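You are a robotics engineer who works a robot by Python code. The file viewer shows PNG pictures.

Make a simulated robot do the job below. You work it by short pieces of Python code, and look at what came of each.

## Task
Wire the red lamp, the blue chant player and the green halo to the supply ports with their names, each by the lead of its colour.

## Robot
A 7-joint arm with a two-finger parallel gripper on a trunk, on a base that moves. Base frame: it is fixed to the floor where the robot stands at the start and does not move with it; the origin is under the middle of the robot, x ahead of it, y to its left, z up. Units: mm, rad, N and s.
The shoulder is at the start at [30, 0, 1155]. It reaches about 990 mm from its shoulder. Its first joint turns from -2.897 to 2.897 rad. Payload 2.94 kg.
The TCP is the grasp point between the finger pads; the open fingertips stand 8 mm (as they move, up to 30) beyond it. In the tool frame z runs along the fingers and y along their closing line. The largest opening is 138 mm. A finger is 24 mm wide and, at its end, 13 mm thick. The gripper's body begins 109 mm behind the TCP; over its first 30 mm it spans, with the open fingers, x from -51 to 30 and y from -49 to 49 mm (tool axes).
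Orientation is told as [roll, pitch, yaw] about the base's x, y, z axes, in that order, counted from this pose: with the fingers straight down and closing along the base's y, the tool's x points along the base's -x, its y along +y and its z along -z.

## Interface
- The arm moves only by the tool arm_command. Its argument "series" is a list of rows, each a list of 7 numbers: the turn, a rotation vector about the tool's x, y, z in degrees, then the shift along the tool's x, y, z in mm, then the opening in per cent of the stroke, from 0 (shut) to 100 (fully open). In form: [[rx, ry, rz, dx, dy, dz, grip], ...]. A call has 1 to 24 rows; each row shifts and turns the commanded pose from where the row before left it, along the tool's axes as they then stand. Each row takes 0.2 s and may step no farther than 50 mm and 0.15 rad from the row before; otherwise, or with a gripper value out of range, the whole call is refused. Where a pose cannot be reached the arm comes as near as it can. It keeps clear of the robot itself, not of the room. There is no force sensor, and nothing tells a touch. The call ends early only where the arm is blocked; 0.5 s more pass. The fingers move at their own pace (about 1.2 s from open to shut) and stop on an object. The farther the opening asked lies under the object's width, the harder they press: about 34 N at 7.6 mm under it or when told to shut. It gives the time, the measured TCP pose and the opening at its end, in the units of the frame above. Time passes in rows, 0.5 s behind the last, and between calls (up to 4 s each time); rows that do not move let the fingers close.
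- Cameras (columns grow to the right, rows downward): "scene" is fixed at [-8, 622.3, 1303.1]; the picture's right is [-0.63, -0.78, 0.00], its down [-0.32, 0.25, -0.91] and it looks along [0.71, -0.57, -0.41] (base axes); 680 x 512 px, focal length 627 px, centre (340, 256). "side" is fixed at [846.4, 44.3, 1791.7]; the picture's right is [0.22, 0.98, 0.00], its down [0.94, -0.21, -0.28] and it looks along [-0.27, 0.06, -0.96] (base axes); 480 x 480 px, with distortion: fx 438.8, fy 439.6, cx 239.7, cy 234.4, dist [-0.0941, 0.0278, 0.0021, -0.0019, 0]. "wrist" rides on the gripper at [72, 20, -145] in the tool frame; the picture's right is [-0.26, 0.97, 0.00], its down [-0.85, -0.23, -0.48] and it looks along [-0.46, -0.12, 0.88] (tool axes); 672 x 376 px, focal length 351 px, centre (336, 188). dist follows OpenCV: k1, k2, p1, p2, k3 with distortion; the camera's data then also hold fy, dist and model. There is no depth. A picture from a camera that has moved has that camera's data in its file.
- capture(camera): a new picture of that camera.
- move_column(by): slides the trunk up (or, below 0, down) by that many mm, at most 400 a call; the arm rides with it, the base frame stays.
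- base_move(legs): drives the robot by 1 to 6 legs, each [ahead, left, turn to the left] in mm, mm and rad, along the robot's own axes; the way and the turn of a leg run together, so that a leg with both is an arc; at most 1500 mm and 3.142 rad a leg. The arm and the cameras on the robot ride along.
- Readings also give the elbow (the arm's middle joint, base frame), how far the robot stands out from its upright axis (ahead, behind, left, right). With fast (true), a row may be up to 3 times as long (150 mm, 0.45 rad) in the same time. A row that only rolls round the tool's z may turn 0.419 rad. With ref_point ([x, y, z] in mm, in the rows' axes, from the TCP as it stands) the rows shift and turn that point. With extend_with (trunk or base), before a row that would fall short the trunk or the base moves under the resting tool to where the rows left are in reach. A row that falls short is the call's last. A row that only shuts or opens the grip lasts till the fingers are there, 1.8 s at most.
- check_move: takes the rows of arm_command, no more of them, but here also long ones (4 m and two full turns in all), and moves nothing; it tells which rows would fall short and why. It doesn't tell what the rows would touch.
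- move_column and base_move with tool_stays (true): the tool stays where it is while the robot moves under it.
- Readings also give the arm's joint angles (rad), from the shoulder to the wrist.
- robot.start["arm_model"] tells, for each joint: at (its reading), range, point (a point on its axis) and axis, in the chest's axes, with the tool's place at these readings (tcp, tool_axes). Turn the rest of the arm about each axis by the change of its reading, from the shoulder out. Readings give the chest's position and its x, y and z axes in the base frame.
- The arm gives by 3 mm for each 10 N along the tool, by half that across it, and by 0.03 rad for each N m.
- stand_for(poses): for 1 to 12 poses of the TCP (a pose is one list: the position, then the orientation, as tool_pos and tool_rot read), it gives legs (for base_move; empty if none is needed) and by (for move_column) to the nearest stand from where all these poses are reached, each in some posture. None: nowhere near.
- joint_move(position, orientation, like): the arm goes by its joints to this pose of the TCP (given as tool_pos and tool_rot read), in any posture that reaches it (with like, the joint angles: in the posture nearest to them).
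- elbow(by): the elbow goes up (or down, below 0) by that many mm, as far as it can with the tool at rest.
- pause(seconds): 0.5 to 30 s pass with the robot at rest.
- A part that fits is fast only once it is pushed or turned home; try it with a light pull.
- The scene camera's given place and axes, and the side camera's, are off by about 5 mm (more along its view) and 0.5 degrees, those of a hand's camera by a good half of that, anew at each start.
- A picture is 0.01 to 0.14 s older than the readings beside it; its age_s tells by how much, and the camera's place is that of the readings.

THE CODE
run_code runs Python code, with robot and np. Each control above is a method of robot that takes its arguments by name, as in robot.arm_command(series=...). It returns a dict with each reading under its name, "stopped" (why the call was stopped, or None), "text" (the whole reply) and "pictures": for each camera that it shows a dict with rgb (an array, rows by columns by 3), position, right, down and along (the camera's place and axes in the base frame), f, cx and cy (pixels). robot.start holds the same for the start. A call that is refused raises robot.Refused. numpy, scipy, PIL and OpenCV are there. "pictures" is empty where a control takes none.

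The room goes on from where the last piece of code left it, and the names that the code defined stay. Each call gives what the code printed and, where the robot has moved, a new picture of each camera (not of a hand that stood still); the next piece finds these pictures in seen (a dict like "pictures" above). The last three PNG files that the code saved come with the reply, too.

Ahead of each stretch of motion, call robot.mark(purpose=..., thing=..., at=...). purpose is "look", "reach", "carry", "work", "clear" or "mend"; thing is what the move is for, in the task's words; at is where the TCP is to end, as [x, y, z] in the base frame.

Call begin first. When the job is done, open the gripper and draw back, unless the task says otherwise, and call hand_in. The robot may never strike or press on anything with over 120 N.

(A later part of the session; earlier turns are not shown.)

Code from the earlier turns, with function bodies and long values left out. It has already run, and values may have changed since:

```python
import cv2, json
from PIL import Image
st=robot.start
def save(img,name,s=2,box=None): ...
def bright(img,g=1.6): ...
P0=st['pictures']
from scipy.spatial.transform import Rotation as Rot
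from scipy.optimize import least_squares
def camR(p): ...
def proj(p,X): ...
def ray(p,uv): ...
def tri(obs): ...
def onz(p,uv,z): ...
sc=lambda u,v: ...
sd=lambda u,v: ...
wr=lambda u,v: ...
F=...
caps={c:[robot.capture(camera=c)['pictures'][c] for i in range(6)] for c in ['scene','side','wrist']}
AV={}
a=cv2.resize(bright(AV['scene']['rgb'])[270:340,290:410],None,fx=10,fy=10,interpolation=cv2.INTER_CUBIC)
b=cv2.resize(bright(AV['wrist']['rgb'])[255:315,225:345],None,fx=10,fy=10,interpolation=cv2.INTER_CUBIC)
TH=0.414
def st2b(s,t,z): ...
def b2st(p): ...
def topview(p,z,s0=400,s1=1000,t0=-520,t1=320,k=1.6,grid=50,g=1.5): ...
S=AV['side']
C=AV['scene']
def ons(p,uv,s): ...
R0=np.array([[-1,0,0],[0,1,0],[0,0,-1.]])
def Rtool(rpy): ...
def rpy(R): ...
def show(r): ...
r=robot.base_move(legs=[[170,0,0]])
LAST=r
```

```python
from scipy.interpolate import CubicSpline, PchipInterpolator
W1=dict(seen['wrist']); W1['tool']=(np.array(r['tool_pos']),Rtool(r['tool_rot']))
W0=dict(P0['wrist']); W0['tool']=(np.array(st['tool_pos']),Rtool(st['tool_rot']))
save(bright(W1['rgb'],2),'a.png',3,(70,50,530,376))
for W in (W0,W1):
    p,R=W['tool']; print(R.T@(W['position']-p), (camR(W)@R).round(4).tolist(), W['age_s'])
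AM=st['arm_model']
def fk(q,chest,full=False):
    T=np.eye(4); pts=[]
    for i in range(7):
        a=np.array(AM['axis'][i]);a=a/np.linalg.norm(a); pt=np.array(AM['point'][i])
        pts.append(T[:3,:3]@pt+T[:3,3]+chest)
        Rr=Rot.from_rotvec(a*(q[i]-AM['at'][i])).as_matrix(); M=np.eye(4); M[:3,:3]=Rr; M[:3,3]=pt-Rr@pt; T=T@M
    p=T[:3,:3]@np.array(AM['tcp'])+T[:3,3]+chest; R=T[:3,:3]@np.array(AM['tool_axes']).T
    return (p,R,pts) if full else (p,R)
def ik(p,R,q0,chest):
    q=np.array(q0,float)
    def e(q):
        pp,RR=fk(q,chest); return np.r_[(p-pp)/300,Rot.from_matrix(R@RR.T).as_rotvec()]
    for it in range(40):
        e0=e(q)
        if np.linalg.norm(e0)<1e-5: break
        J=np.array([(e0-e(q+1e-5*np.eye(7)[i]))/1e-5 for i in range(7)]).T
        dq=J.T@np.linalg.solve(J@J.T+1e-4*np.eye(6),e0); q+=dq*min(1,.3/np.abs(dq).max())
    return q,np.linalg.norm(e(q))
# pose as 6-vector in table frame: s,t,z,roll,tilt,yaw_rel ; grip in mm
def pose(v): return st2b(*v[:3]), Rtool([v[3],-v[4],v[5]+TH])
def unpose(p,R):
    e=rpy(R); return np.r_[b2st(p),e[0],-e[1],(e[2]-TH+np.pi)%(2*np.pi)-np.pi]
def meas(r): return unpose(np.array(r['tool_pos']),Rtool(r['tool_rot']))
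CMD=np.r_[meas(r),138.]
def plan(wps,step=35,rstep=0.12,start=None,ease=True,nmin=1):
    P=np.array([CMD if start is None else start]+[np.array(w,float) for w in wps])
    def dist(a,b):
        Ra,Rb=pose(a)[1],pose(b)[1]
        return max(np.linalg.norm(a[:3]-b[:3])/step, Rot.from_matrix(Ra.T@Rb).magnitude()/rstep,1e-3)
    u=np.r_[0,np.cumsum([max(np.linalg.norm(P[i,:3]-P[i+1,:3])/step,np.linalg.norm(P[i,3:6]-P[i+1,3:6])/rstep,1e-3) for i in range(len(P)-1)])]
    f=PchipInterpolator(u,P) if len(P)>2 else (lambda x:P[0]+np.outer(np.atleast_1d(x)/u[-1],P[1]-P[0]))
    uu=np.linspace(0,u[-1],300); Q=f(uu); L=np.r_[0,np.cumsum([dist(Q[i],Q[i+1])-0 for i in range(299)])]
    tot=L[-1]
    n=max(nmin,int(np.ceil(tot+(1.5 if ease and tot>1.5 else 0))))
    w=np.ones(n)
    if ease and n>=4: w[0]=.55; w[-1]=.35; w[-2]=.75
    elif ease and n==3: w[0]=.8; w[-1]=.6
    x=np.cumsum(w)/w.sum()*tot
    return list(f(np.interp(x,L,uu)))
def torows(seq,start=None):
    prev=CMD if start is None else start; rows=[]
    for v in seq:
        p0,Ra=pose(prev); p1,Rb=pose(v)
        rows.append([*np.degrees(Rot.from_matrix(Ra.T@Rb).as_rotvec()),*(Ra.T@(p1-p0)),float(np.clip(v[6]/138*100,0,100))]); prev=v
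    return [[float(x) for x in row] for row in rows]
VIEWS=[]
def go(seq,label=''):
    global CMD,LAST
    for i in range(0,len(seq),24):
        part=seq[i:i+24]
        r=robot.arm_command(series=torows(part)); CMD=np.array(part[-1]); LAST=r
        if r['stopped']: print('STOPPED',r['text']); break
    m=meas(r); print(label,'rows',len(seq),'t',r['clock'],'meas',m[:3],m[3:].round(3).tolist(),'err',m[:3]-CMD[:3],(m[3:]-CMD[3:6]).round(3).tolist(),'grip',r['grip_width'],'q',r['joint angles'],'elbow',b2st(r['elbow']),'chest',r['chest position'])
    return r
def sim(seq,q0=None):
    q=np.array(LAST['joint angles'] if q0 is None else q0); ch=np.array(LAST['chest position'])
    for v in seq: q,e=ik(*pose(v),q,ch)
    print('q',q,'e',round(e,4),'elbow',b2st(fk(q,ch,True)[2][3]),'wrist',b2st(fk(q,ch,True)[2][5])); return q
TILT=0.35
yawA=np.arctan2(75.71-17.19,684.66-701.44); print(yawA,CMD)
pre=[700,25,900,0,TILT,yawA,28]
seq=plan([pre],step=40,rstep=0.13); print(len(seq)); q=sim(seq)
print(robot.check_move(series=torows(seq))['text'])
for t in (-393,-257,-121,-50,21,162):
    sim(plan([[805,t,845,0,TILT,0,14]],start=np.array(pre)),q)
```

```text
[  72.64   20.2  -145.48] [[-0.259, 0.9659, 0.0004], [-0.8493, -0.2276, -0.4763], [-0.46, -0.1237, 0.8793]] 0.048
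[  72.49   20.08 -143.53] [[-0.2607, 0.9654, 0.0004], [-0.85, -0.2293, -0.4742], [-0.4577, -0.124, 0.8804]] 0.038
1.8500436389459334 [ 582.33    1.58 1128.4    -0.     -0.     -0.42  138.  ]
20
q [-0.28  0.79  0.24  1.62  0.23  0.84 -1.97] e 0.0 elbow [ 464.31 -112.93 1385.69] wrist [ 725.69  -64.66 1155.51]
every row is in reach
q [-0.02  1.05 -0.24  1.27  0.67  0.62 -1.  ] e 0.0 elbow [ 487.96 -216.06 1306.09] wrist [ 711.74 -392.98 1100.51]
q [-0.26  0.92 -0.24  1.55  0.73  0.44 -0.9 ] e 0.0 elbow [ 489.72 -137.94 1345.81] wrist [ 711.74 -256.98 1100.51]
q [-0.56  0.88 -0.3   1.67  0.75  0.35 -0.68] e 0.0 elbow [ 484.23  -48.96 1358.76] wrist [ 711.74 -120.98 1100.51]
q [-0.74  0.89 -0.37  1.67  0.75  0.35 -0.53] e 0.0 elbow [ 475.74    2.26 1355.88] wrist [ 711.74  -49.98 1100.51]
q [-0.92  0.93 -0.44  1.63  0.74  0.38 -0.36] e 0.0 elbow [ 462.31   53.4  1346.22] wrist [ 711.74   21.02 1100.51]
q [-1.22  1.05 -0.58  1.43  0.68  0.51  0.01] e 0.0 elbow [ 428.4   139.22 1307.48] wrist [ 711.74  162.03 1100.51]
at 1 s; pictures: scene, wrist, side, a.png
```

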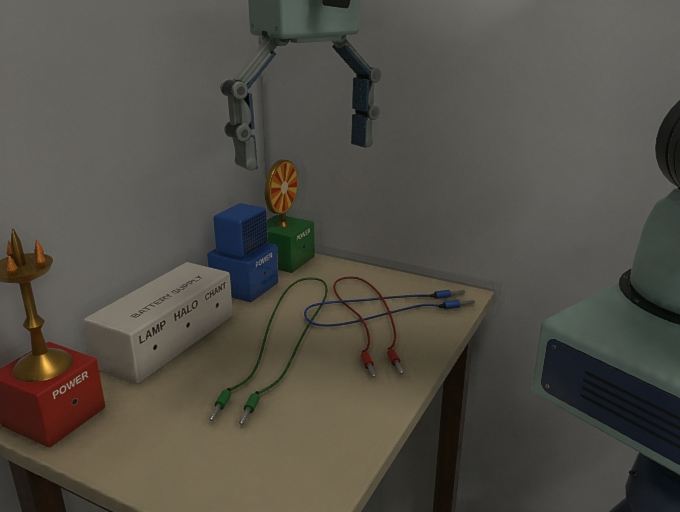

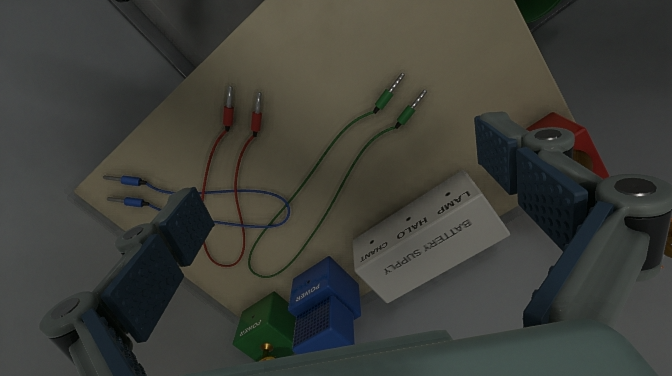

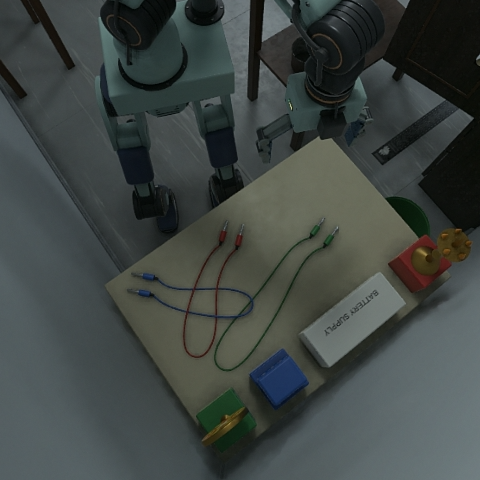

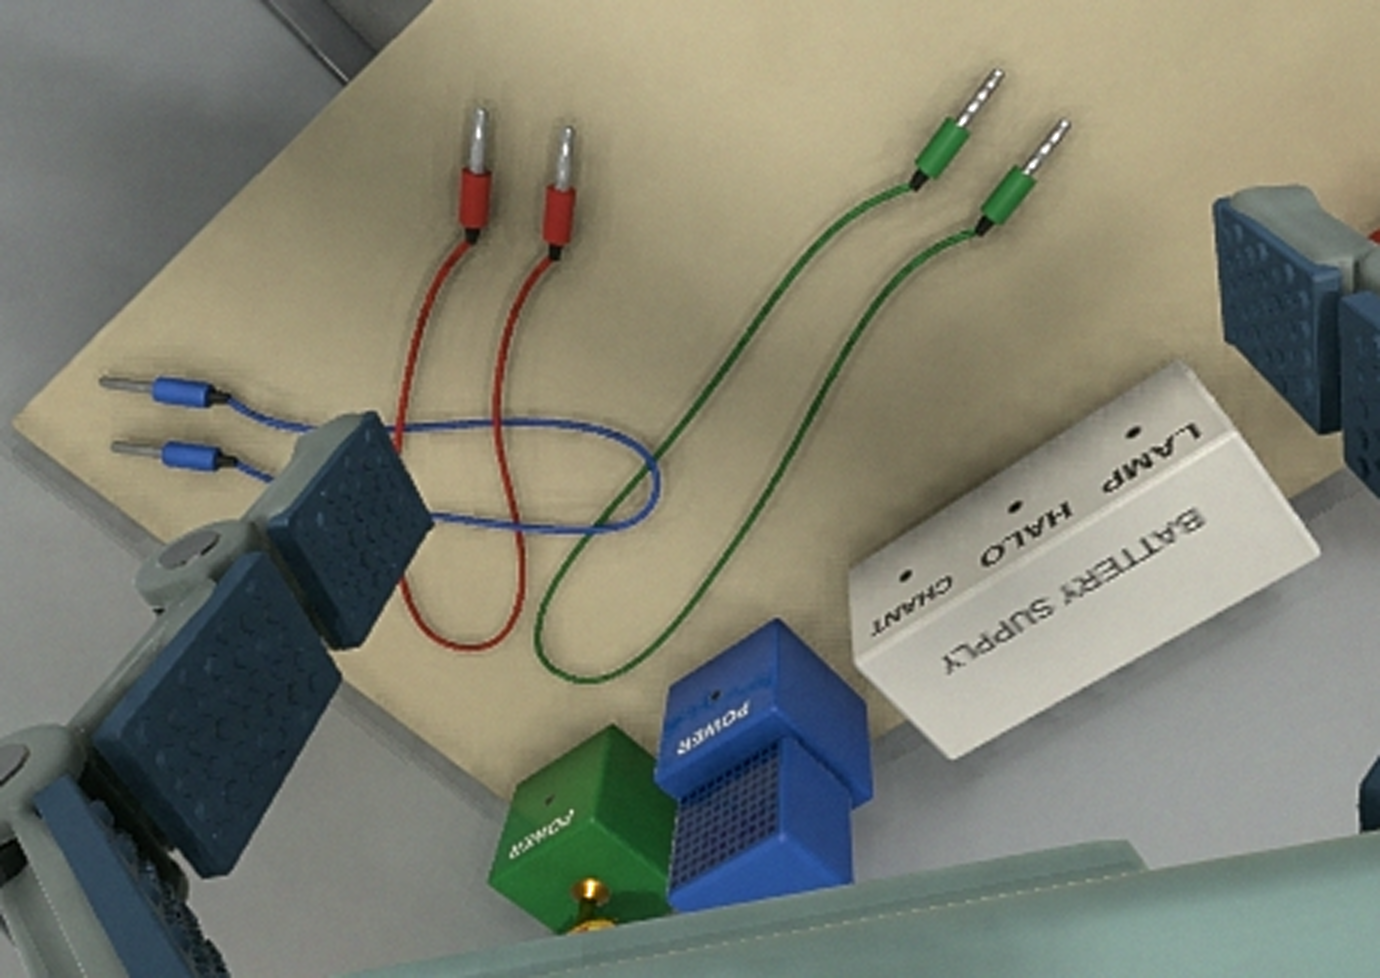

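```python
def back(v,d):
    p,R=pose(v); w=np.array(v,float).copy(); w[:3]=b2st(p-R[:,2]*d); return w
gr=np.array([697.5,31.1,811,0,TILT,yawA,28])
pre=back(gr,62); print(pre)
robot.mark(purpose='reach',thing='green lead',at=list(map(float,pose(pre)[0])))
r=go(plan([pre],step=40,rstep=0.13))
```

```text
[703.36  10.66 869.24   0.     0.35   1.85  28.  ]
 rows 20 t 6.3 meas [701.02  11.68 870.9 ] [-0.003, 0.353, 1.85] err [-2.34  1.02  1.66] [-0.003, 0.003, -0.0] grip 27.8 q [-0.213, 0.857, 0.293, 1.606, 0.166, 0.801, -1.965] elbow [ 477.24 -130.94 1366.9 ] chest [174.4, -0.4, 1154.1]
at 6 s; pictures: scene, wrist, side
```

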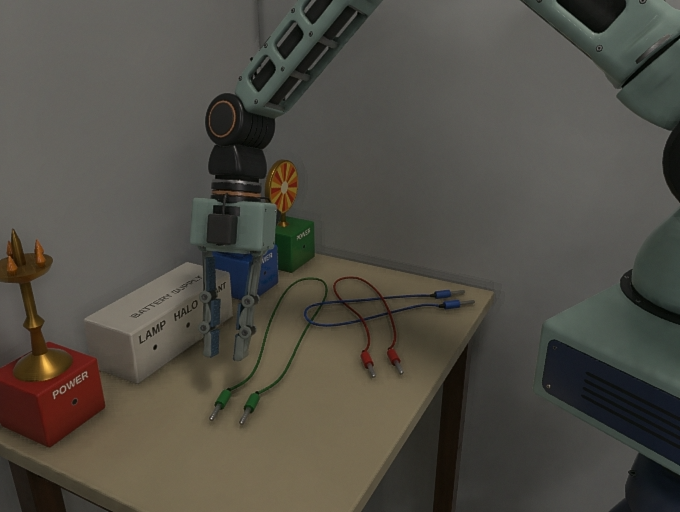

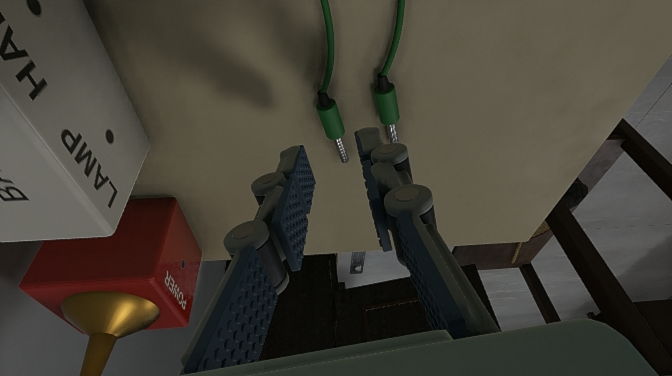

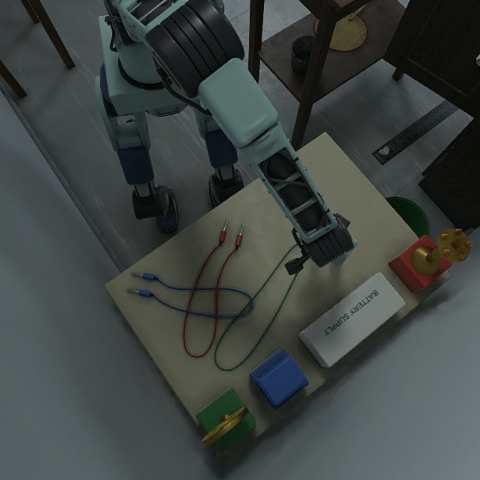

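```python
def grab(n=4,cams=('wrist','scene','side')):
    out={}
    for c in cams:
        rs=[robot.capture(camera=c) for i in range(n)]
        ps=[x['pictures'][c] for x in rs]
        p=dict(ps[0]); p['rgb']=np.mean([q['rgb'] for q in ps],0).astype(np.uint8); p['f32']=np.mean([q['rgb'] for q in ps],0)
        if c=='wrist':
            rr=rs[-1] if 'tool_pos' in rs[-1] else LAST
            p['tool']=(np.array(rr['tool_pos']),Rtool(rr['tool_rot'])); p['q']=rr['joint angles']; p['cmd']=CMD.copy()
        out[c]=p
    return out
G=grab(); W2=G['wrist']; G2=G
print(robot.capture(camera='wrist')['text'])
p,R=W2['tool']; print(R.T@(W2['position']-p), (camR(W2)@R).round(4).tolist(),unpose(p,R))
def zoom(p,box,s,g=1.8,pts=(),lines=(),ticks=True):
    x0,y0,x1,y1=[int(b) for b in box]
    im=cv2.resize(bright(p.get('f32',p['rgb']),g)[y0:y1,x0:x1],None,fx=s,fy=s,interpolation=cv2.INTER_CUBIC).copy()
    f=lambda uv:(int(round(((uv[0]-x0)*s-.5)*16)),int(round(((uv[1]-y0)*s-.5)*16)))
    for a,b in lines: cv2.line(im,f(proj(p,a)),f(proj(p,b)),(255,255,0),1,cv2.LINE_AA,4)
    for X in pts: cv2.circle(im,f(proj(p,X)),40,(255,0,255),-1,cv2.LINE_AA,4)
    if ticks:
        d=10 if s>=5 else 20
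        for x in range((x0//d+1)*d,x1,d): cv2.line(im,(int((x-x0)*s),0),(int((x-x0)*s),6),(0,255,255),1); cv2.putText(im,str(x),(int((x-x0)*s)-12,18),0,.4,(0,255,255),1)
        for y in range((y0//d+1)*d,y1,d): cv2.line(im,(0,int((y-y0)*s)),(6,int((y-y0)*s)),(0,255,255),1); cv2.putText(im,str(y),(8,int((y-y0)*s)+4),0,.4,(0,255,255),1)
    return im
def put(im,name): Image.fromarray(im).save(name)
def padlines(p,R,w,zt=30):
    L=[]
    for y in (-w/2,w/2):
        c=[p+R@np.array([x,y,z]) for x,z in [(-12,0),(-12,zt),(12,zt),(12,0)]]; L+=[(c[i],c[i+1]) for i in range(3)]
    return L
pl=[tri(F[k])[0] for k in ['gA_tip','gA_rear','gB_tip','gB_rear']]
put(zoom(W2,(260,60,440,280),6,2,pts=pl,lines=padlines(p,R,28)),'a.png')
put(zoom(G['scene'],(180,290,290,440),8,2,pts=pl,lines=padlines(p,R,28)),'b.png')
```

```text
taken
[  71.17   19.4  -143.93] [[-0.2632, 0.9647, 0.0021], [-0.8491, -0.2306, -0.4753], [-0.458, -0.1269, 0.8798]] [701.02  11.68 870.9   -0.     0.35   1.85]
at 6 s; pictures: a.png, b.png
```

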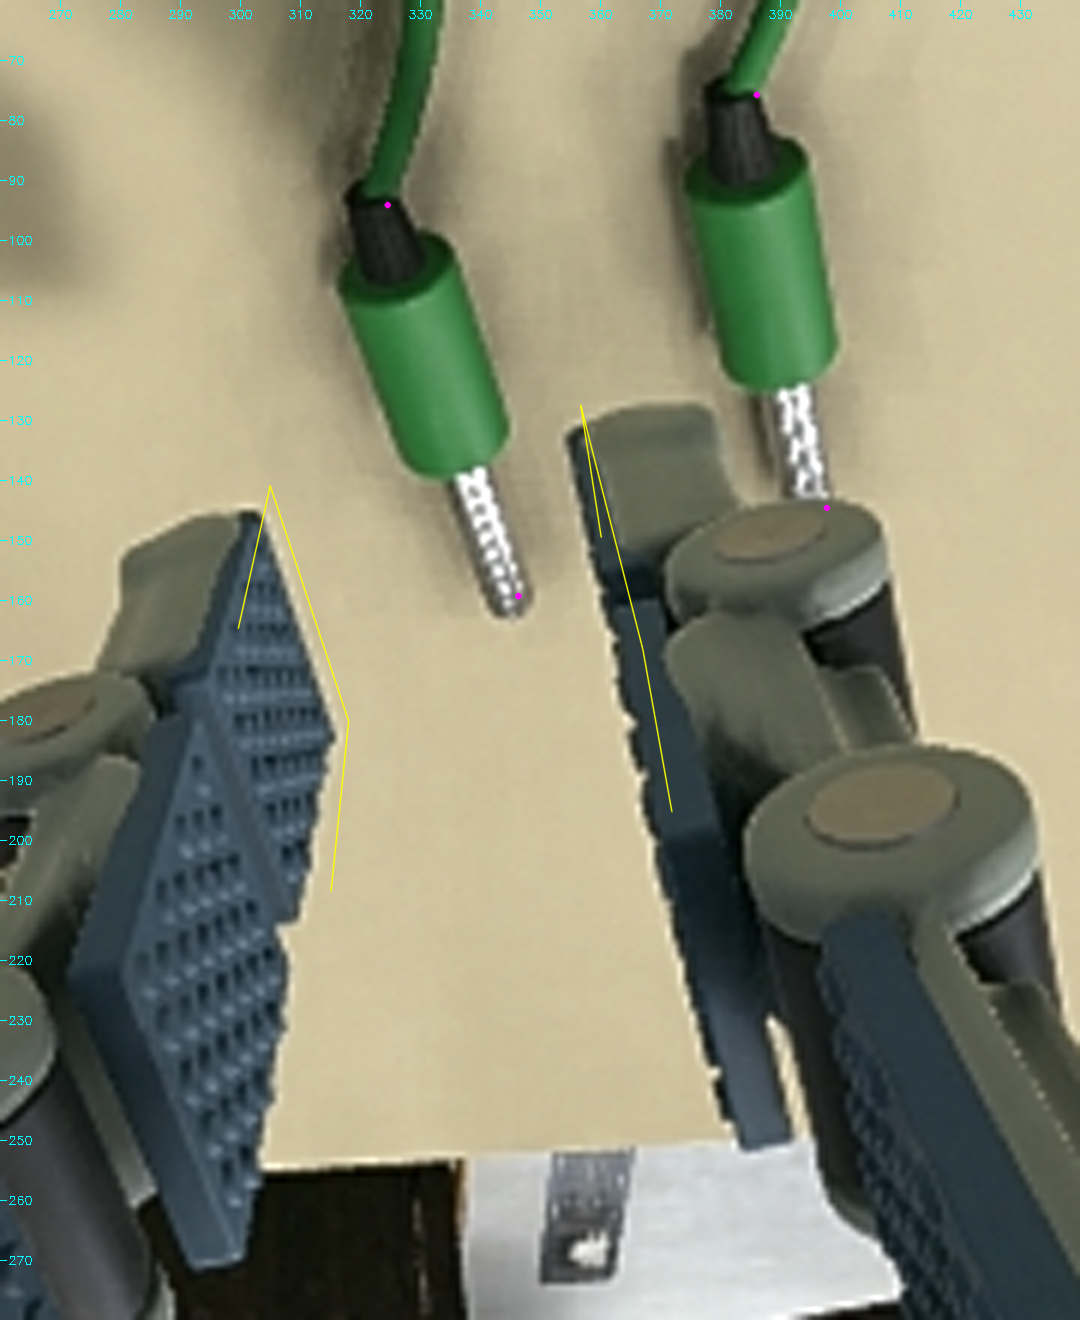

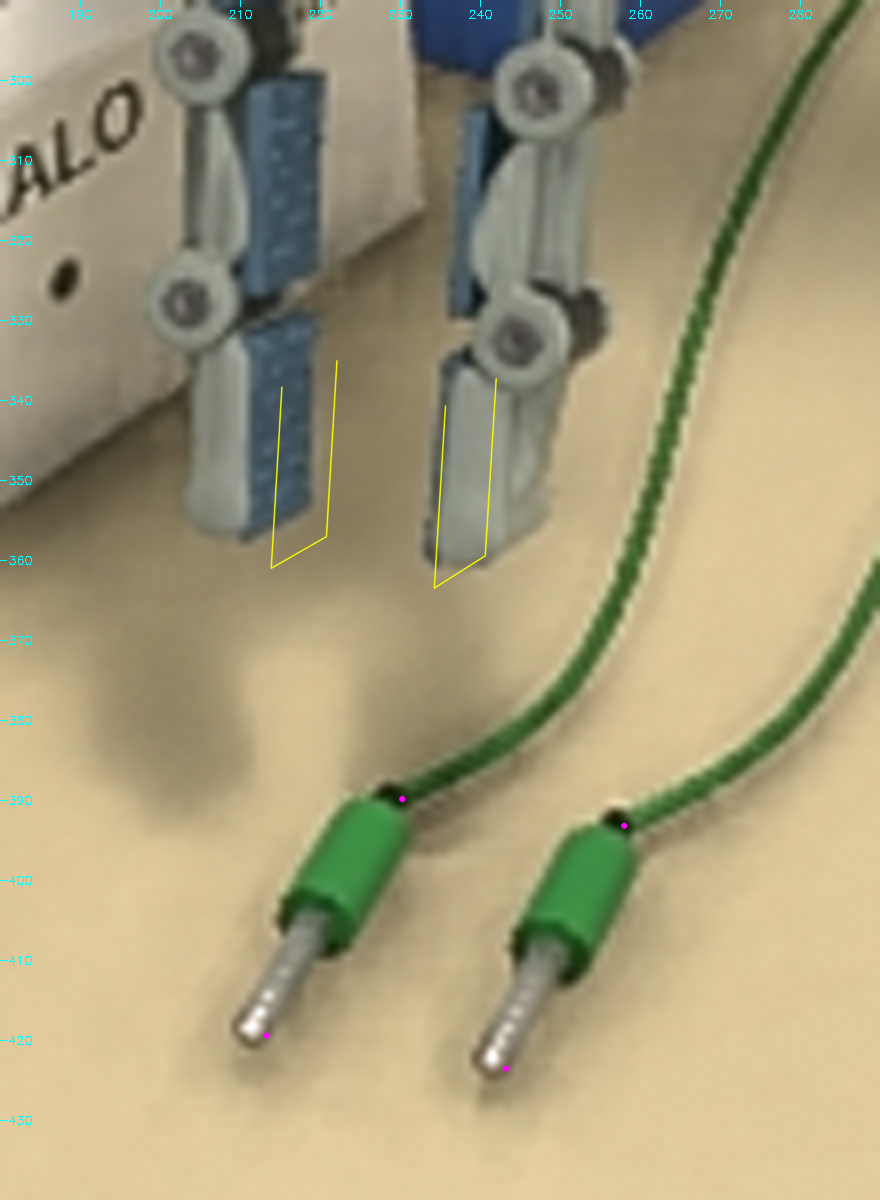

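```python
def dark(p,uv,rad,it=3):
    im=p.get('f32',p['rgb']).astype(float); g=im.max(2); uv=np.array(uv,float)
    for i in range(it):
        x0,y0=int(uv[0]-rad-3),int(uv[1]-rad-3); x0=max(x0,0);y0=max(y0,0)
        w=g[y0:int(uv[1]+rad+4),x0:int(uv[0]+rad+4)]
        Y,X=np.mgrid[:w.shape[0],:w.shape[1]]; X=X+x0+.5;Y=Y+y0+.5
        d=np.hypot(X-uv[0],Y-uv[1]); bg=np.median(w[(d>rad)&(d<rad+2.5)]); lo=w[d<=rad].min()
        a=np.clip((bg-w)/(bg-lo)-.2,0,1)*(d<=rad); uv=np.array([(a*X).sum(),(a*Y).sum()])/a.sum()
    return uv
OBS=[]  # (view name, feature, uv, sigma)
VW={'scene':AV['scene'],'side':AV['side'],'W0':W0,'W1':W1,'W2':W2}
def addh(v,f,uv,rad,sig=.3):
    u=dark(VW[v],uv,rad); print(v,f,np.array(uv),u); OBS.append((v,f,u,sig))
for f,uv in dict(h_red=(224,785),h_LAMP=(465,622),h_HALO=(564,555),h_CHANT=(652,496),h_blue=(795,399),h_green=(912,320)).items(): addh('scene',f,sc(*uv)[1],4 if f in('h_red','h_LAMP') else 3)
for f,uv in dict(h_red=(1158,322),h_LAMP=(926,446),h_HALO=(823,502),h_CHANT=(726,555)).items(): addh('W0',f,wr(*uv)[1],3.5)
w1=lambda u,v:np.array([u/3+70,v/3+50])
for f,uv in dict(h_LAMP=(1133,432),h_HALO=(1015,507),h_CHANT=(906,576),h_blue=(716,695),h_green=(549,799)).items(): addh('W1',f,w1(*uv),3.5 if f[2].isupper() else 2.5,.3 if f[2].isupper() else .5)
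addh('W2','h_LAMP',(109.5,136),9); addh('W2','h_HALO',(34,6),10,1.5); addh('W2','h_red',(184,264),5,.6)
put(zoom(W2,(0,0,220,376),4,2),'a.png')
put(zoom(AV['scene'],(195,330,420,440),6,1.8),'b.png')
put(zoom(W1,(90,60,440,220),4,2),'c.png')
```

```text
scene h_red [ 74.67 401.67] [ 74.7  401.75]
scene h_LAMP [155.   347.33] [155.16 347.37]
scene h_HALO [188. 325.] [188.14 325.03]
scene h_CHANT [217.33 305.33] [217.32 305.29]
scene h_blue [265. 273.] [264.98 273.02]
scene h_green [304.   246.67] [304.09 246.6 ]
W0 h_red [536.   237.33] [536.1  237.26]
W0 h_LAMP [458.67 278.67] [459.02 278.87]
W0 h_HALO [424.33 297.33] [424.26 297.6 ]
W0 h_CHANT [392. 315.] [391.86 315.07]
W1 h_LAMP [447.67 194.  ] [447.8  194.24]
W1 h_HALO [408.33 219.  ] [408.39 219.06]
W1 h_CHANT [372. 242.] [371.93 242.01]
W1 h_blue [308.67 281.67] [308.56 281.86]
W1 h_green [253.   316.33] [253.16 316.8 ]
W2 h_LAMP [109.5 136. ] [109.7  136.63]
W2 h_HALO [34  6] [34.57  7.05]
W2 h_red [184 264] [183.2  264.32]
at 6 s; pictures: a.png, b.png, c.png
```

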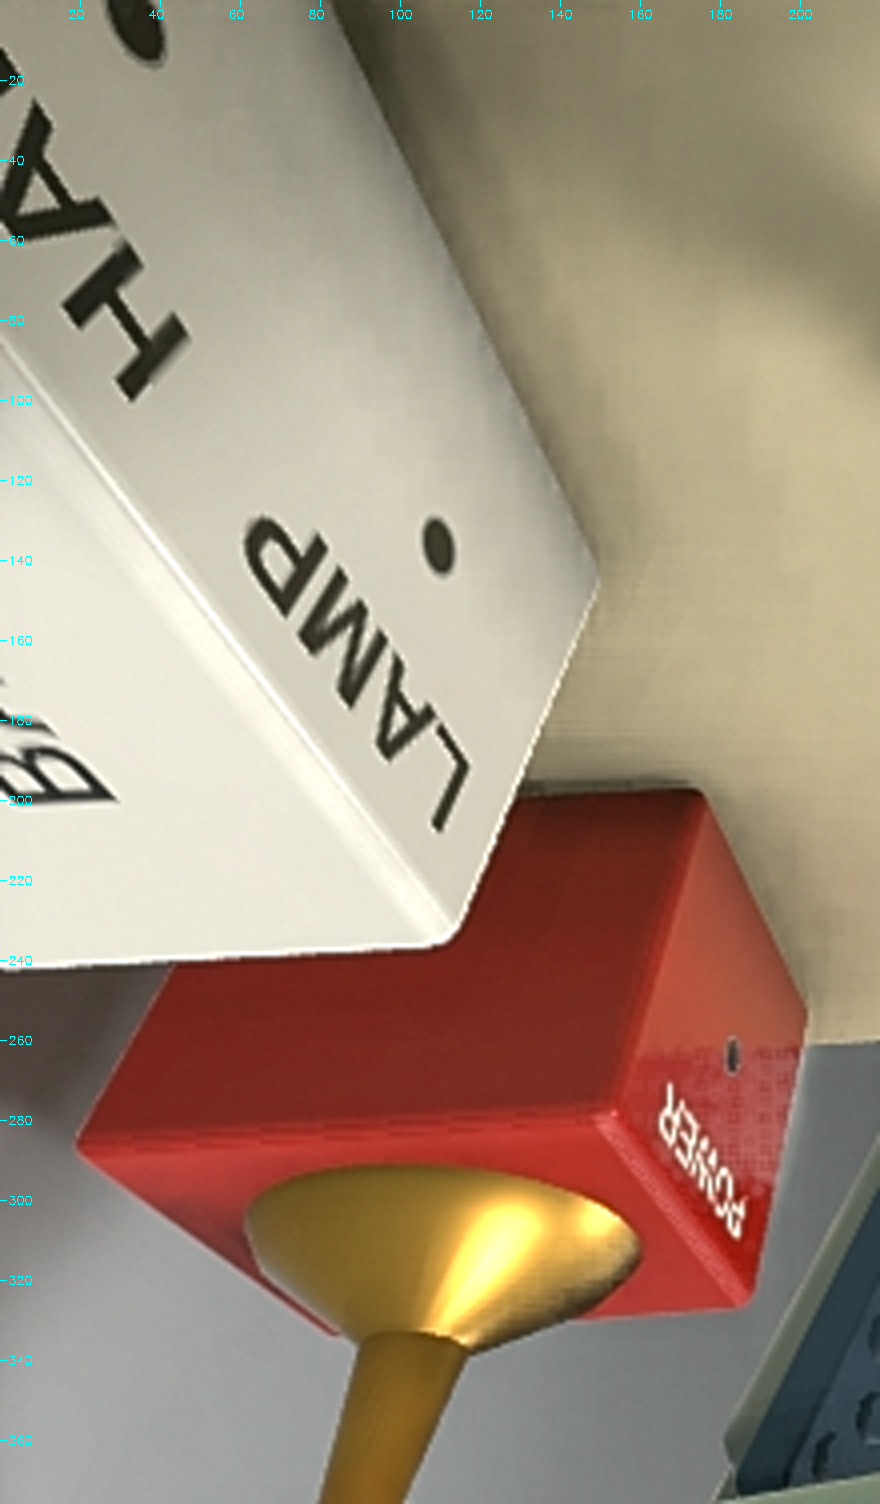

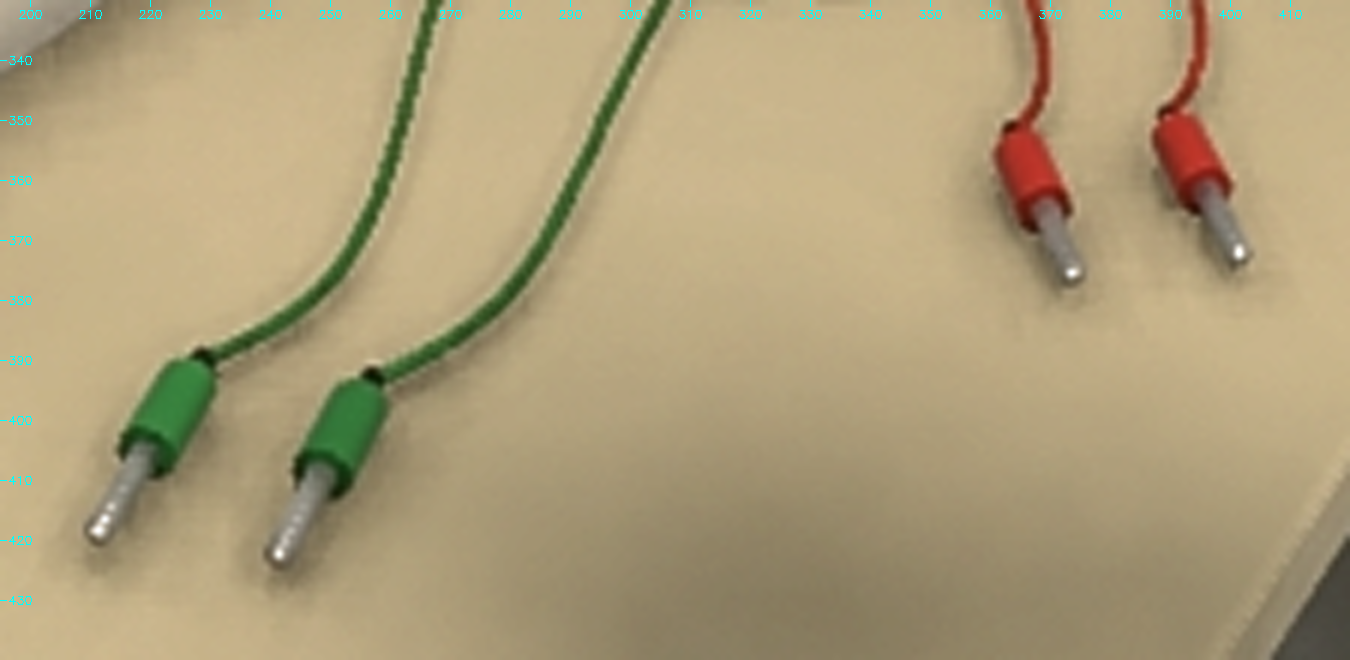

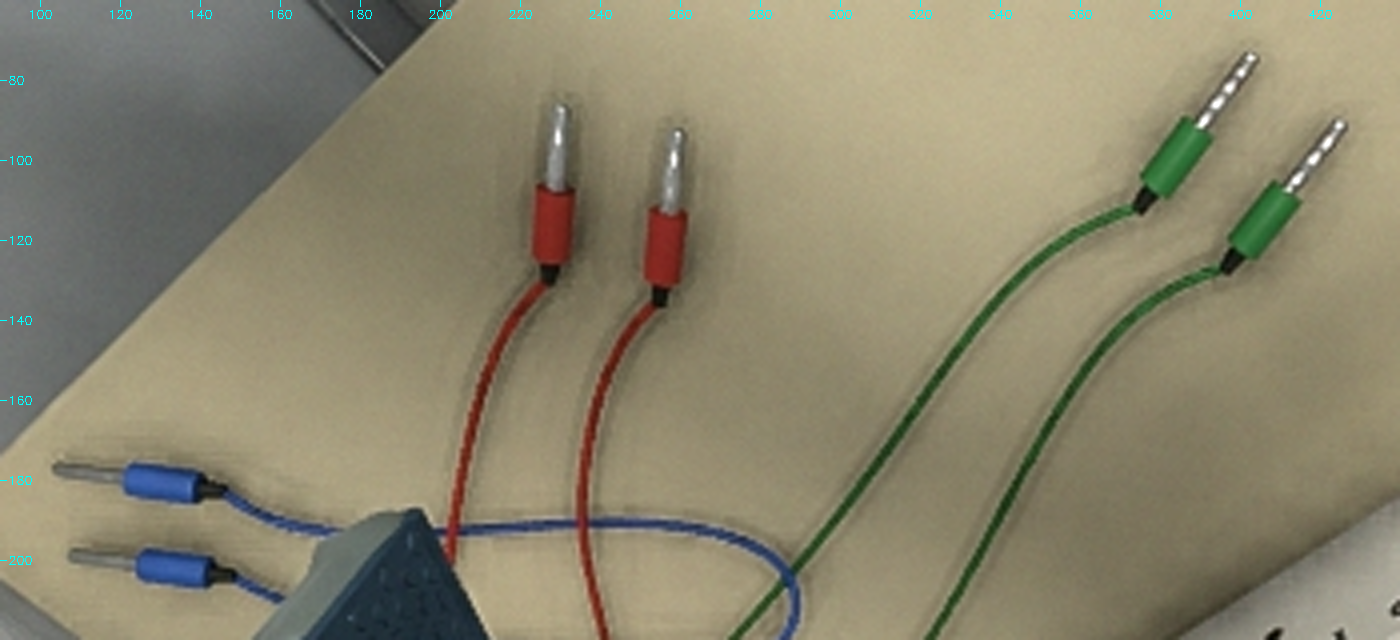

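```python
def colcent(p,uv,rad,ch):
    im=p.get('f32',p['rgb']).astype(float); uv=np.array(uv,float)
    sc_=(im[...,ch]-(im.sum(2)-im[...,ch])/2)/(im.sum(2)+20)
    for i in range(4):
        x0,y0=int(uv[0]-rad-3),int(uv[1]-rad-3); w=sc_[y0:int(uv[1]+rad+4),x0:int(uv[0]+rad+4)]
        Y,X=np.mgrid[:w.shape[0],:w.shape[1]]; X=X+x0+.5;Y=Y+y0+.5; d=np.hypot(X-uv[0],Y-uv[1])
        bg=np.median(w[d>rad]); hi=np.percentile(w[d<=rad],90)
        a=np.clip(((w-bg)/(hi-bg)-.3)/.4,0,1)*(d<=rad); uv=np.array([(a*X).sum(),(a*Y).sum()])/a.sum()
    return uv
def add(v,f,uv,s=.4): OBS.append((v,f,np.array(uv,float),s))
for f,uv in dict(gA_t=(211.5,418.5),gA_b=(223.1,399.3),gB_t=(241.3,422.5),gB_b=(251.9,402.9),rA_t=(373.7,375.5),rA_b=(367.1,359.8),rB_t=(401.5,372.3),rB_b=(393.6,356.8)).items(): add('scene',f,uv)
for f,uv in dict(rB_t=(230.5,88),rB_b=(228.4,116.2),rA_t=(259.75,94),rA_b=(256.5,122),gB_t=(402.5,75),gB_b=(384,99.5),gA_t=(424.75,91.5),gA_b=(406,115),bB_t=(105,177.3),bB_b=(130.5,180.8),bA_t=(109,199),bA_b=(133.5,202.2)).items(): add('W1',f,uv)
for f,uv in dict(gA_t=(345.2,159.7),gA_b=(331.1,119.3),gB_b=(387.2,104.5)).items(): add('W2',f,uv,.5)
for k,ch in dict(gA=1,gB=1,rA=0,rB=0,bA=2,bB=2).items():
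    a,b=tri(F[k+'_tip'])[0],tri(F[k+'_rear'])[0]; c=a+(b-a)*38.5/61
    for v,rad in (('side',7),('W0',9.5),('scene',9)):
        if (v=='scene' and ch!=2) or (v=='W0' and ch==2): continue
        u=colcent(VW[v],proj(VW[v],c),rad,ch); print(k,v,proj(VW[v],c),u); add(v,k+'_b',u,.45)
add('scene','bA_t',sc(1388,455.5)[1],.6); add('scene','bB_t',sc(1418,486.5)[1],.6)
for f,(a,b) in dict(tab_fr=(sc(1481,457),sd(52,579)),sup_tbr=(sc(562,366),sd(835,866)),sup_tbl=(sc(254,540),sd(1105,641))).items(): add('scene',f,a[1],.8); add('side',f,b[1],.8)
add('W1','tab_fr',w1(11,421),1)
add('scene','sup_bfl',sc(414,729)[1],.8); add('W2','sup_bfl',(150,145),1.); add('W1','sup_bfl',w1(1183,359),.8); add('W0','sup_bfl',wr(968,374)[1],.8)
# tool-fixed points: (camera view, view giving tool pose, (sx,sy), uv)
TOBS=[('W2','W2',(1,-1),(302.3,145.3),.7),('W2','W2',(-1,-1),(316,182.8),.7),('W2','W2',(1,1),(354.7,132),.7),
('scene','W2',(-1,-1),(211,357.9),.5),('scene','W2',(1,-1),(218.9,353.1),.5),('scene','W2',(-1,1),(233,360.3),.5)]
CT=np.array([72.,20.,-145.]); 
CR=Rot.from_matrix([camR(W)@W['tool'][1] for W in (W0,W1,W2)]).mean().as_matrix()
def toolavg(W):
    p,R=W['tool']; R2=CR.T@camR(W); R2=R2.T
    Rm=Rot.from_matrix([R,R2]).mean().as_matrix()
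    p2=W['position']-Rm@CT
    return (p+p2)/2,Rm
def mkcam(base,pos,Rc):
    c={k:v for k,v in base.items()}; c['position']=pos; c['right'],c['down'],c['along']=Rc; return c
def BA(verbose=True,extra=None):
    global CAM,PT,TOOL,MOUNT,PAD
    feats=sorted({o[1] for o in OBS}); ws=[v for v in VW if v[0]=='W']
    X0=[]
    for f in feats:
        ob=[(VW[o[0]],o[2]) for o in OBS if o[1]==f]
        X0.append(PT[f] if 'PT' in globals() and f in PT else tri(ob)[0])
    ta={v:toolavg(VW[v]) for v in ws}
    n=21+6*len(ws)
    def unpack(x):
        cam={};tool={}
        for i,v in enumerate(['scene','side']):
            d=x[6*i:6*i+6]; cam[v]=mkcam(VW[v],VW[v]['position']+d[:3],Rot.from_rotvec(d[3:]/1000).as_matrix()@camR(VW[v]))
        ct=CT+x[12:15]; cr=Rot.from_rotvec(x[15:18]/1000).as_matrix()@CR
        for i,v in enumerate(ws):
            d=x[21+6*i:27+6*i]; p=ta[v][0]+d[:3]; R=ta[v][1]@Rot.from_rotvec(d[3:]/1000).as_matrix(); tool[v]=(p,R)
            cam[v]=mkcam(VW[v],p+R@ct,cr@R.T)
        return cam,tool,(ct,cr),np.array([11.5,14,26])+x[18:21],dict(zip(feats,x[n:].reshape(-1,3)))
    def res(x,det=False):
        cam,tool,m,pad,pt=unpack(x)
        e=[(proj(cam[v],pt[f])-uv)/s for v,f,uv,s in OBS]
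        e+=[(proj(cam[v],tool[tv][0]+tool[tv][1]@(pad*np.array([sg[0],sg[1],1])))-uv)/s for v,tv,sg,uv,s in TOBS]
        if det: return e
        pr=[x[0:3]/4,x[3:6]/6,x[6:9]/4,x[9:12]/6,x[12:15]/2,x[15:18]/4,x[18:21]/np.array([1,.7,5])]
        for i,v in enumerate(ws): pr+=[x[21+6*i:24+6*i]/(.8 if v in('W0','W1') else .5),x[24+6*i:27+6*i]/1.5]
        hz=[pt[f][2] for f in feats if f.startswith('h_')]; pr.append((np.array(hz)-np.mean(hz))/.3)
        hz=[pt[f][2] for f in feats if f.endswith('_b') and len(f)==4]; pr.append((np.array(hz)-np.mean(hz))/.3)
        if extra: pr.append(extra(cam,tool,m,pad,pt))
        return np.concatenate(e+pr)
    s=least_squares(res,np.r_[np.zeros(n),np.ravel(X0)],loss='soft_l1',f_scale=2,x_scale=1.)
    CAM,TOOL,MOUNT,PAD,PT=unpack(s.x)
    sd_=np.sqrt(np.diag(np.linalg.inv(s.jac.T@s.jac)))
    if verbose:
        print('cost',s.cost,'scene',s.x[:6],'side',s.x[6:12],'\nmount',s.x[12:18],sd_[12:18],'pad',PAD)
        for i,f in enumerate(feats):
            if verbose==True or f.startswith(verbose): print(f,b2st(PT[f]),sd_[n+3*i:n+3*i+3])
        e=res(s.x,True)
        print('big',[(o[0],o[1],np.round(ee,1).tolist()) for o,ee in zip(OBS+TOBS,e) if np.abs(ee).max()>2])
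        print('view corr',{v:s.x[21+6*i:27+6*i].round(1).tolist() for i,v in list(enumerate(ws))[-4:]})
BA()
```

```text
gA side [330.09 239.39] [328.67 240.31]
gA W0 [424.59 213.24] [423.09 214.61]
gB side [316.35 230.03] [314.99 230.82]
gB W0 [405.76 201.5 ] [404.53 203.08]
rA side [239.78 239.43] [238.72 240.7 ]
rA W0 [293.21 218.26] [293.98 219.99]
rB side [223.47 235.32] [222.66 236.54]
rB W0 [268.95 213.81] [270.17 215.82]
bA side [143.49 293.17] [144.65 293.44]
bA scene [442.48 294.54] [443.46 295.25]
bB side [147.63 276.56] [148.67 276.96]
bB scene [451.86 304.95] [451.84 303.96]
cost 20.55693457705332 scene [  6.81  -4.09 -11.19  -0.89   0.15   4.91] side [-0.15  0.9   0.64 -0.05 -1.32 -3.45] 
mount [ 1.92  1.   -2.55 -3.46 -0.39  1.  ] [0.6  0.45 1.76 1.92 1.86 2.41] pad [11.98 14.43 30.25]
bA_b [ 540.15 -384.86  786.3 ] [1.38 1.4  2.06]
bA_t [ 512.22 -410.22  787.  ] [1.82 2.58 3.04]
bB_b [ 514.22 -356.32  786.51] [1.32 1.34 2.06]
bB_t [ 485.4  -381.98  786.45] [1.65 2.39 2.95]
gA_b [695.85  37.73 786.34] [0.64 0.68 2.03]
gA_t [684.26  76.34 786.32] [0.67 0.72 2.04]
gB_b [658.09  26.41 786.47] [0.64 0.64 2.02]
gB_t [646.89  64.87 786.16] [0.83 0.75 2.19]
h_CHANT [ 823.89 -118.72  818.97] [1.05 0.92 2.07]
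h_HALO [823.77 -48.83 819.01] [0.89 0.84 2.07]
h_LAMP [823.83  20.91 818.88] [0.79 0.85 2.03]
h_blue [ 824.38 -253.54  818.98] [1.48 1.25 2.07]
h_green [ 824.68 -388.21  818.97] [1.85 1.61 2.07]
h_red [823.44 160.83 819.03] [0.91 0.98 2.04]
rA_b [ 569.5  -135.4   786.42] [0.85 0.81 2.05]
rA_t [ 543.97 -103.33  786.93] [0.95 0.94 2.31]
rB_b [ 538.5  -160.51  786.47] [0.9  0.86 2.05]
rB_t [ 512.96 -129.01  786.68] [0.98 1.02 2.33]
sup_bfl [825.32  59.53 781.84] [0.98 1.1  2.28]
sup_tbl [910.97  59.13 858.46] [2.   1.41 2.48]
sup_tbr [ 912.89 -158.66  859.07] [1.92 1.6  2.64]
tab_fr [ 467.1  -450.72  777.86] [1.85 2.27 2.85]
big []
view corr {'W0': [-0.8, 0.1, -0.1, -0.1, 0.4, 0.4], 'W1': [0.2, -0.2, 0.1, -0.0, 0.1, -0.8], 'W2': [0.1, 0.1, 0.1, 0.2, -0.0, 0.2]}
at 6 s; pictures: none, as the robot has not moved
```

```python
def graspv(b,t,tilt,zt=813.3,behind=3.,w=28,zp=None):
    b=b2st(b);t=b2st(t); yaw=np.arctan2(t[1]-b[1],t[0]-b[0]); u=np.array([np.cos(yaw),np.sin(yaw)])
    zp=b[2] if zp is None else zp
    xy=b[:2]-u*(behind+(zt-zp)*np.tan(tilt))
    return np.array([*xy,zt,0,tilt,yaw,w])
CMD=np.r_[unpose(*TOOL['W2']),28]
TILT=0.22
gr=graspv(PT['gA_b'],PT['gA_t'],TILT); print(CMD,gr)
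robot.mark(purpose='reach',thing='green lead',at=list(map(float,pose(gr)[0])))
r=go(plan([gr],step=20))
G=grab(); W3=G['wrist']; VW['W3']=W3
def wcam(W,tool=None):
    p,R=toolavg(W) if tool is None else tool
    return mkcam(W,p+R@MOUNT[0],MOUNT[1]@R.T)
def fcam(G,c): return mkcam(G[c],CAM[c]['position'],camR(CAM[c]))
p,R=toolavg(W3); print(unpose(p,R))
pl=[PT[k] for k in ['gA_t','gA_b','gB_t','gB_b']]
put(zoom(wcam(W3),(270,90,440,250),6,2,pts=pl,lines=padlines(p,R,28.8,PAD[2])),'a.png')
put(zoom(fcam(G,'scene'),(185,350,285,440),10,2,pts=pl,lines=padlines(p,R,28.8,PAD[2])),'b.png')
```

```text
[701.38  12.34 870.62  -0.     0.35   1.85  28.  ] [698.44  29.08 813.3    0.     0.22   1.86  28.  ]
 rows 5 t 7.7 meas [699.59  27.06 813.5 ] [0.003, 0.218, 1.866] err [ 1.14 -2.02  0.2 ] [0.003, -0.002, 0.004] grip 27.8 q [-0.367, 0.927, 0.206, 1.62, 0.079, 0.654, -1.848] elbow [ 494.    -89.81 1342.8 ] chest [174.4, -0.4, 1154.1]
[699.82  27.86 813.12   0.     0.22   1.87]
at 8 s; pictures: scene, wrist, side, a.png, b.png
```

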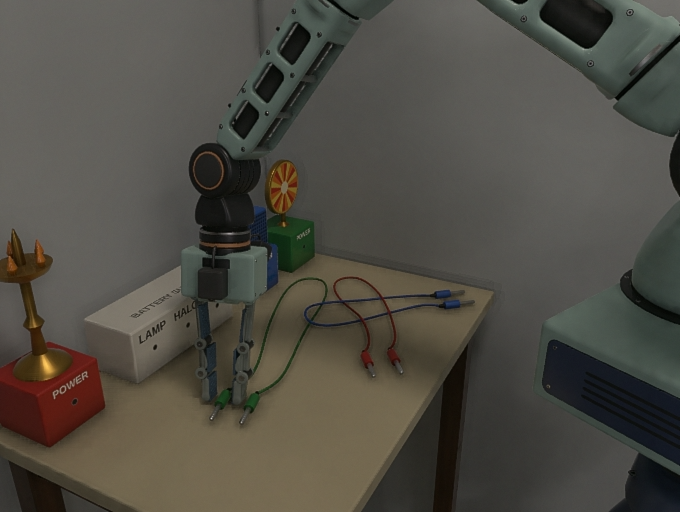

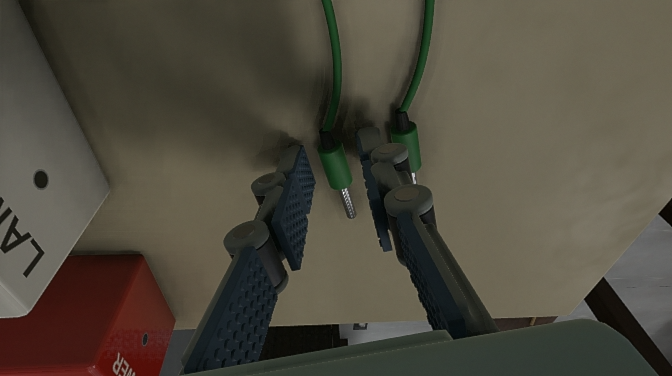

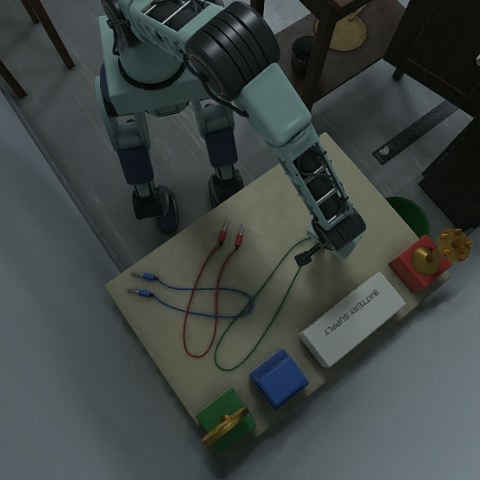

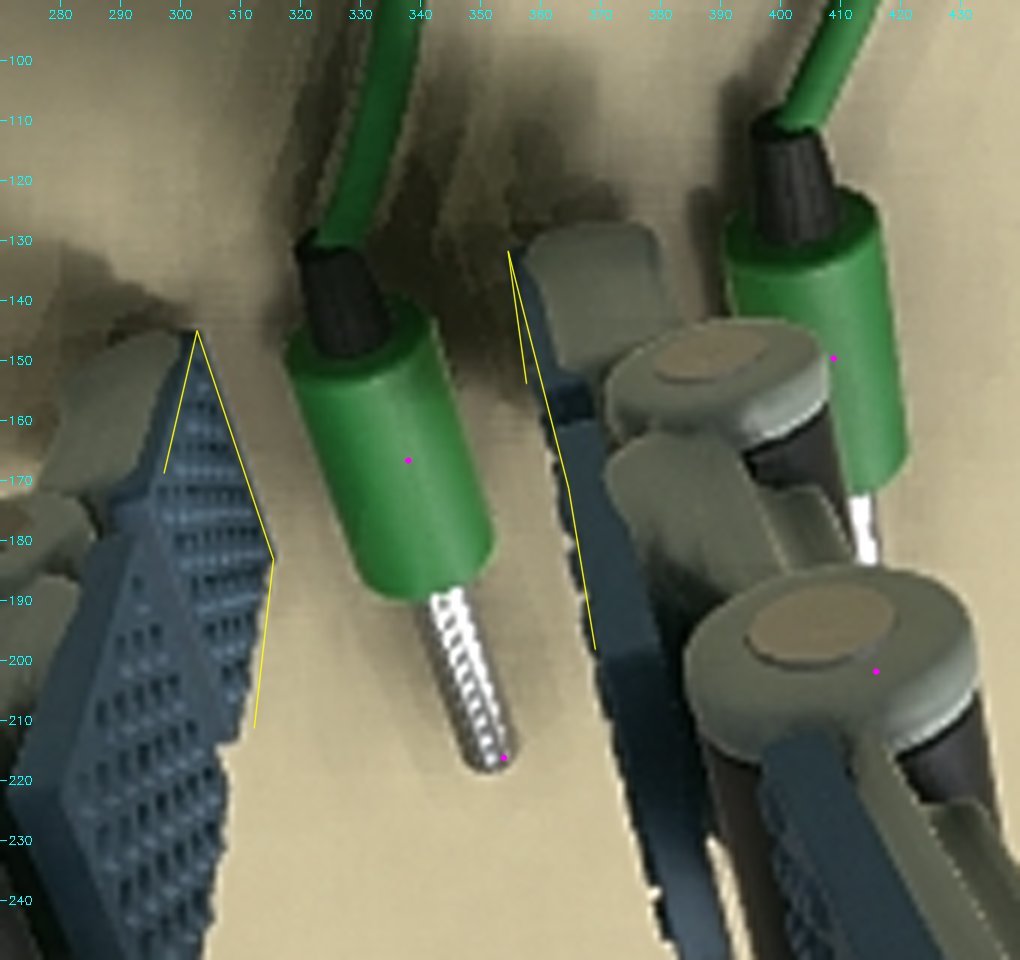

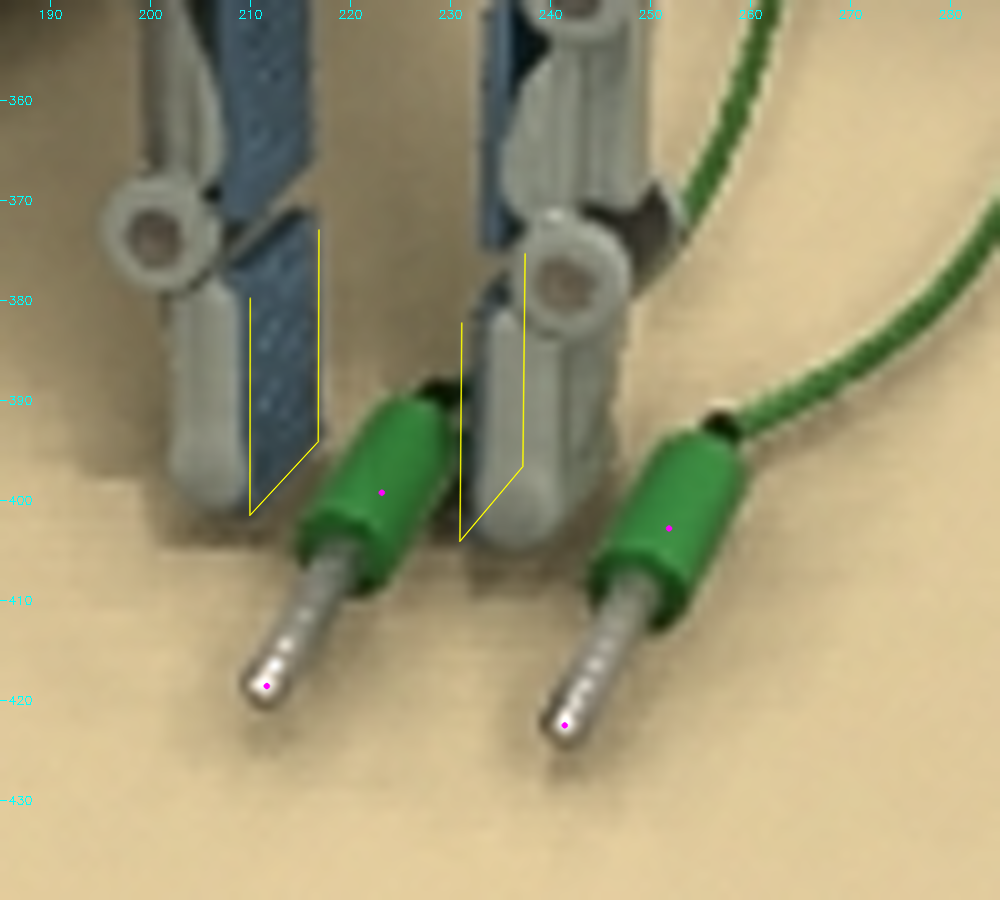

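```python
add('W3','gA_t',(351.7,214),.5); add('W3','gA_b',(335.8,164.5),.6); addh('W3','h_LAMP',(41,179),12); addh('W3','h_red',(145,339),8,.5); add('W3','sup_bfl',(110.5,190),1.5)
TOBS+=[('scene','W3',(-1,-1),(209.3,401.3),.5),('scene','W3',(1,-1),(217.3,394.2),.5),('scene','W3',(-1,1),(231.5,403.5),.6)]
BA(('h_','gA','gB'))
print(unpose(*TOOL['W3']))
robot.mark(purpose='reach',thing='green lead',at=list(map(float,pose(CMD)[0])))
v=CMD.copy(); v[6]=0; r=go([v])
G=grab(); W4=G['wrist']; p,R=toolavg(W4); print(unpose(p,R))
pl=[PT[k] for k in ['gA_t','gA_b','gB_t','gB_b']]
put(zoom(wcam(W4,TOOL['W3']),(270,90,440,250),6,2,pts=pl),'a.png')
put(zoom(fcam(G,'scene'),(185,350,285,440),10,2,pts=pl),'b.png')
```

```text
W3 h_LAMP [ 41 179] [ 41.   179.62]
W3 h_red [145 339] [145.2  339.35]
cost 26.135596361386543 scene [  6.44  -3.82 -10.79  -1.24   0.2    4.67] side [ 0.31  0.71  1.84  0.46 -1.13 -3.59] 
mount [ 1.95  1.15 -3.05 -2.87  0.08  1.04] [0.54 0.42 1.82 1.72 1.77 2.37] pad [11.98 14.48 29.64]
gA_b [696.45  37.28 786.32] [0.58 0.57 1.98]
gA_t [684.95  75.91 786.15] [0.61 0.61 1.99]
gB_b [658.63  25.98 786.45] [0.6  0.56 1.98]
gB_t [647.38  64.48 786.12] [0.8  0.67 2.15]
h_CHANT [ 824.61 -119.38  819.06] [0.98 0.83 2.  ]
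h_HALO [824.44 -49.36 819.12] [0.83 0.75 2.  ]
h_LAMP [824.54  20.46 819.02] [0.75 0.73 1.96]
h_blue [ 825.13 -254.44  819.07] [1.39 1.16 2.  ]
h_green [ 825.46 -389.4   819.07] [1.73 1.5  2.  ]
h_red [824.16 160.53 819.08] [0.83 0.83 1.97]
big []
view corr {'W0': [-0.7, 0.1, -0.1, -0.2, 0.4, 0.5], 'W1': [0.4, -0.2, 0.1, -0.1, -0.1, -0.7], 'W2': [0.8, -0.0, -0.3, 0.5, 0.6, 0.2], 'W3': [-0.7, 0.2, 0.4, -0.1, -0.5, -0.1]}
[699.24  28.27 813.49   0.     0.22   1.87]
 rows 1 t 8.4 meas [699.59  27.06 813.5 ] [0.003, 0.218, 1.866] err [ 1.14 -2.02  0.2 ] [0.003, -0.002, 0.004] grip 14.0 q [-0.367, 0.927, 0.206, 1.62, 0.079, 0.654, -1.848] elbow [ 494.    -89.81 1342.8 ] chest [174.4, -0.4, 1154.1]
[699.78  27.87 813.11   0.     0.22   1.87]
at 8 s; pictures: scene, wrist, side, a.png, b.png
```

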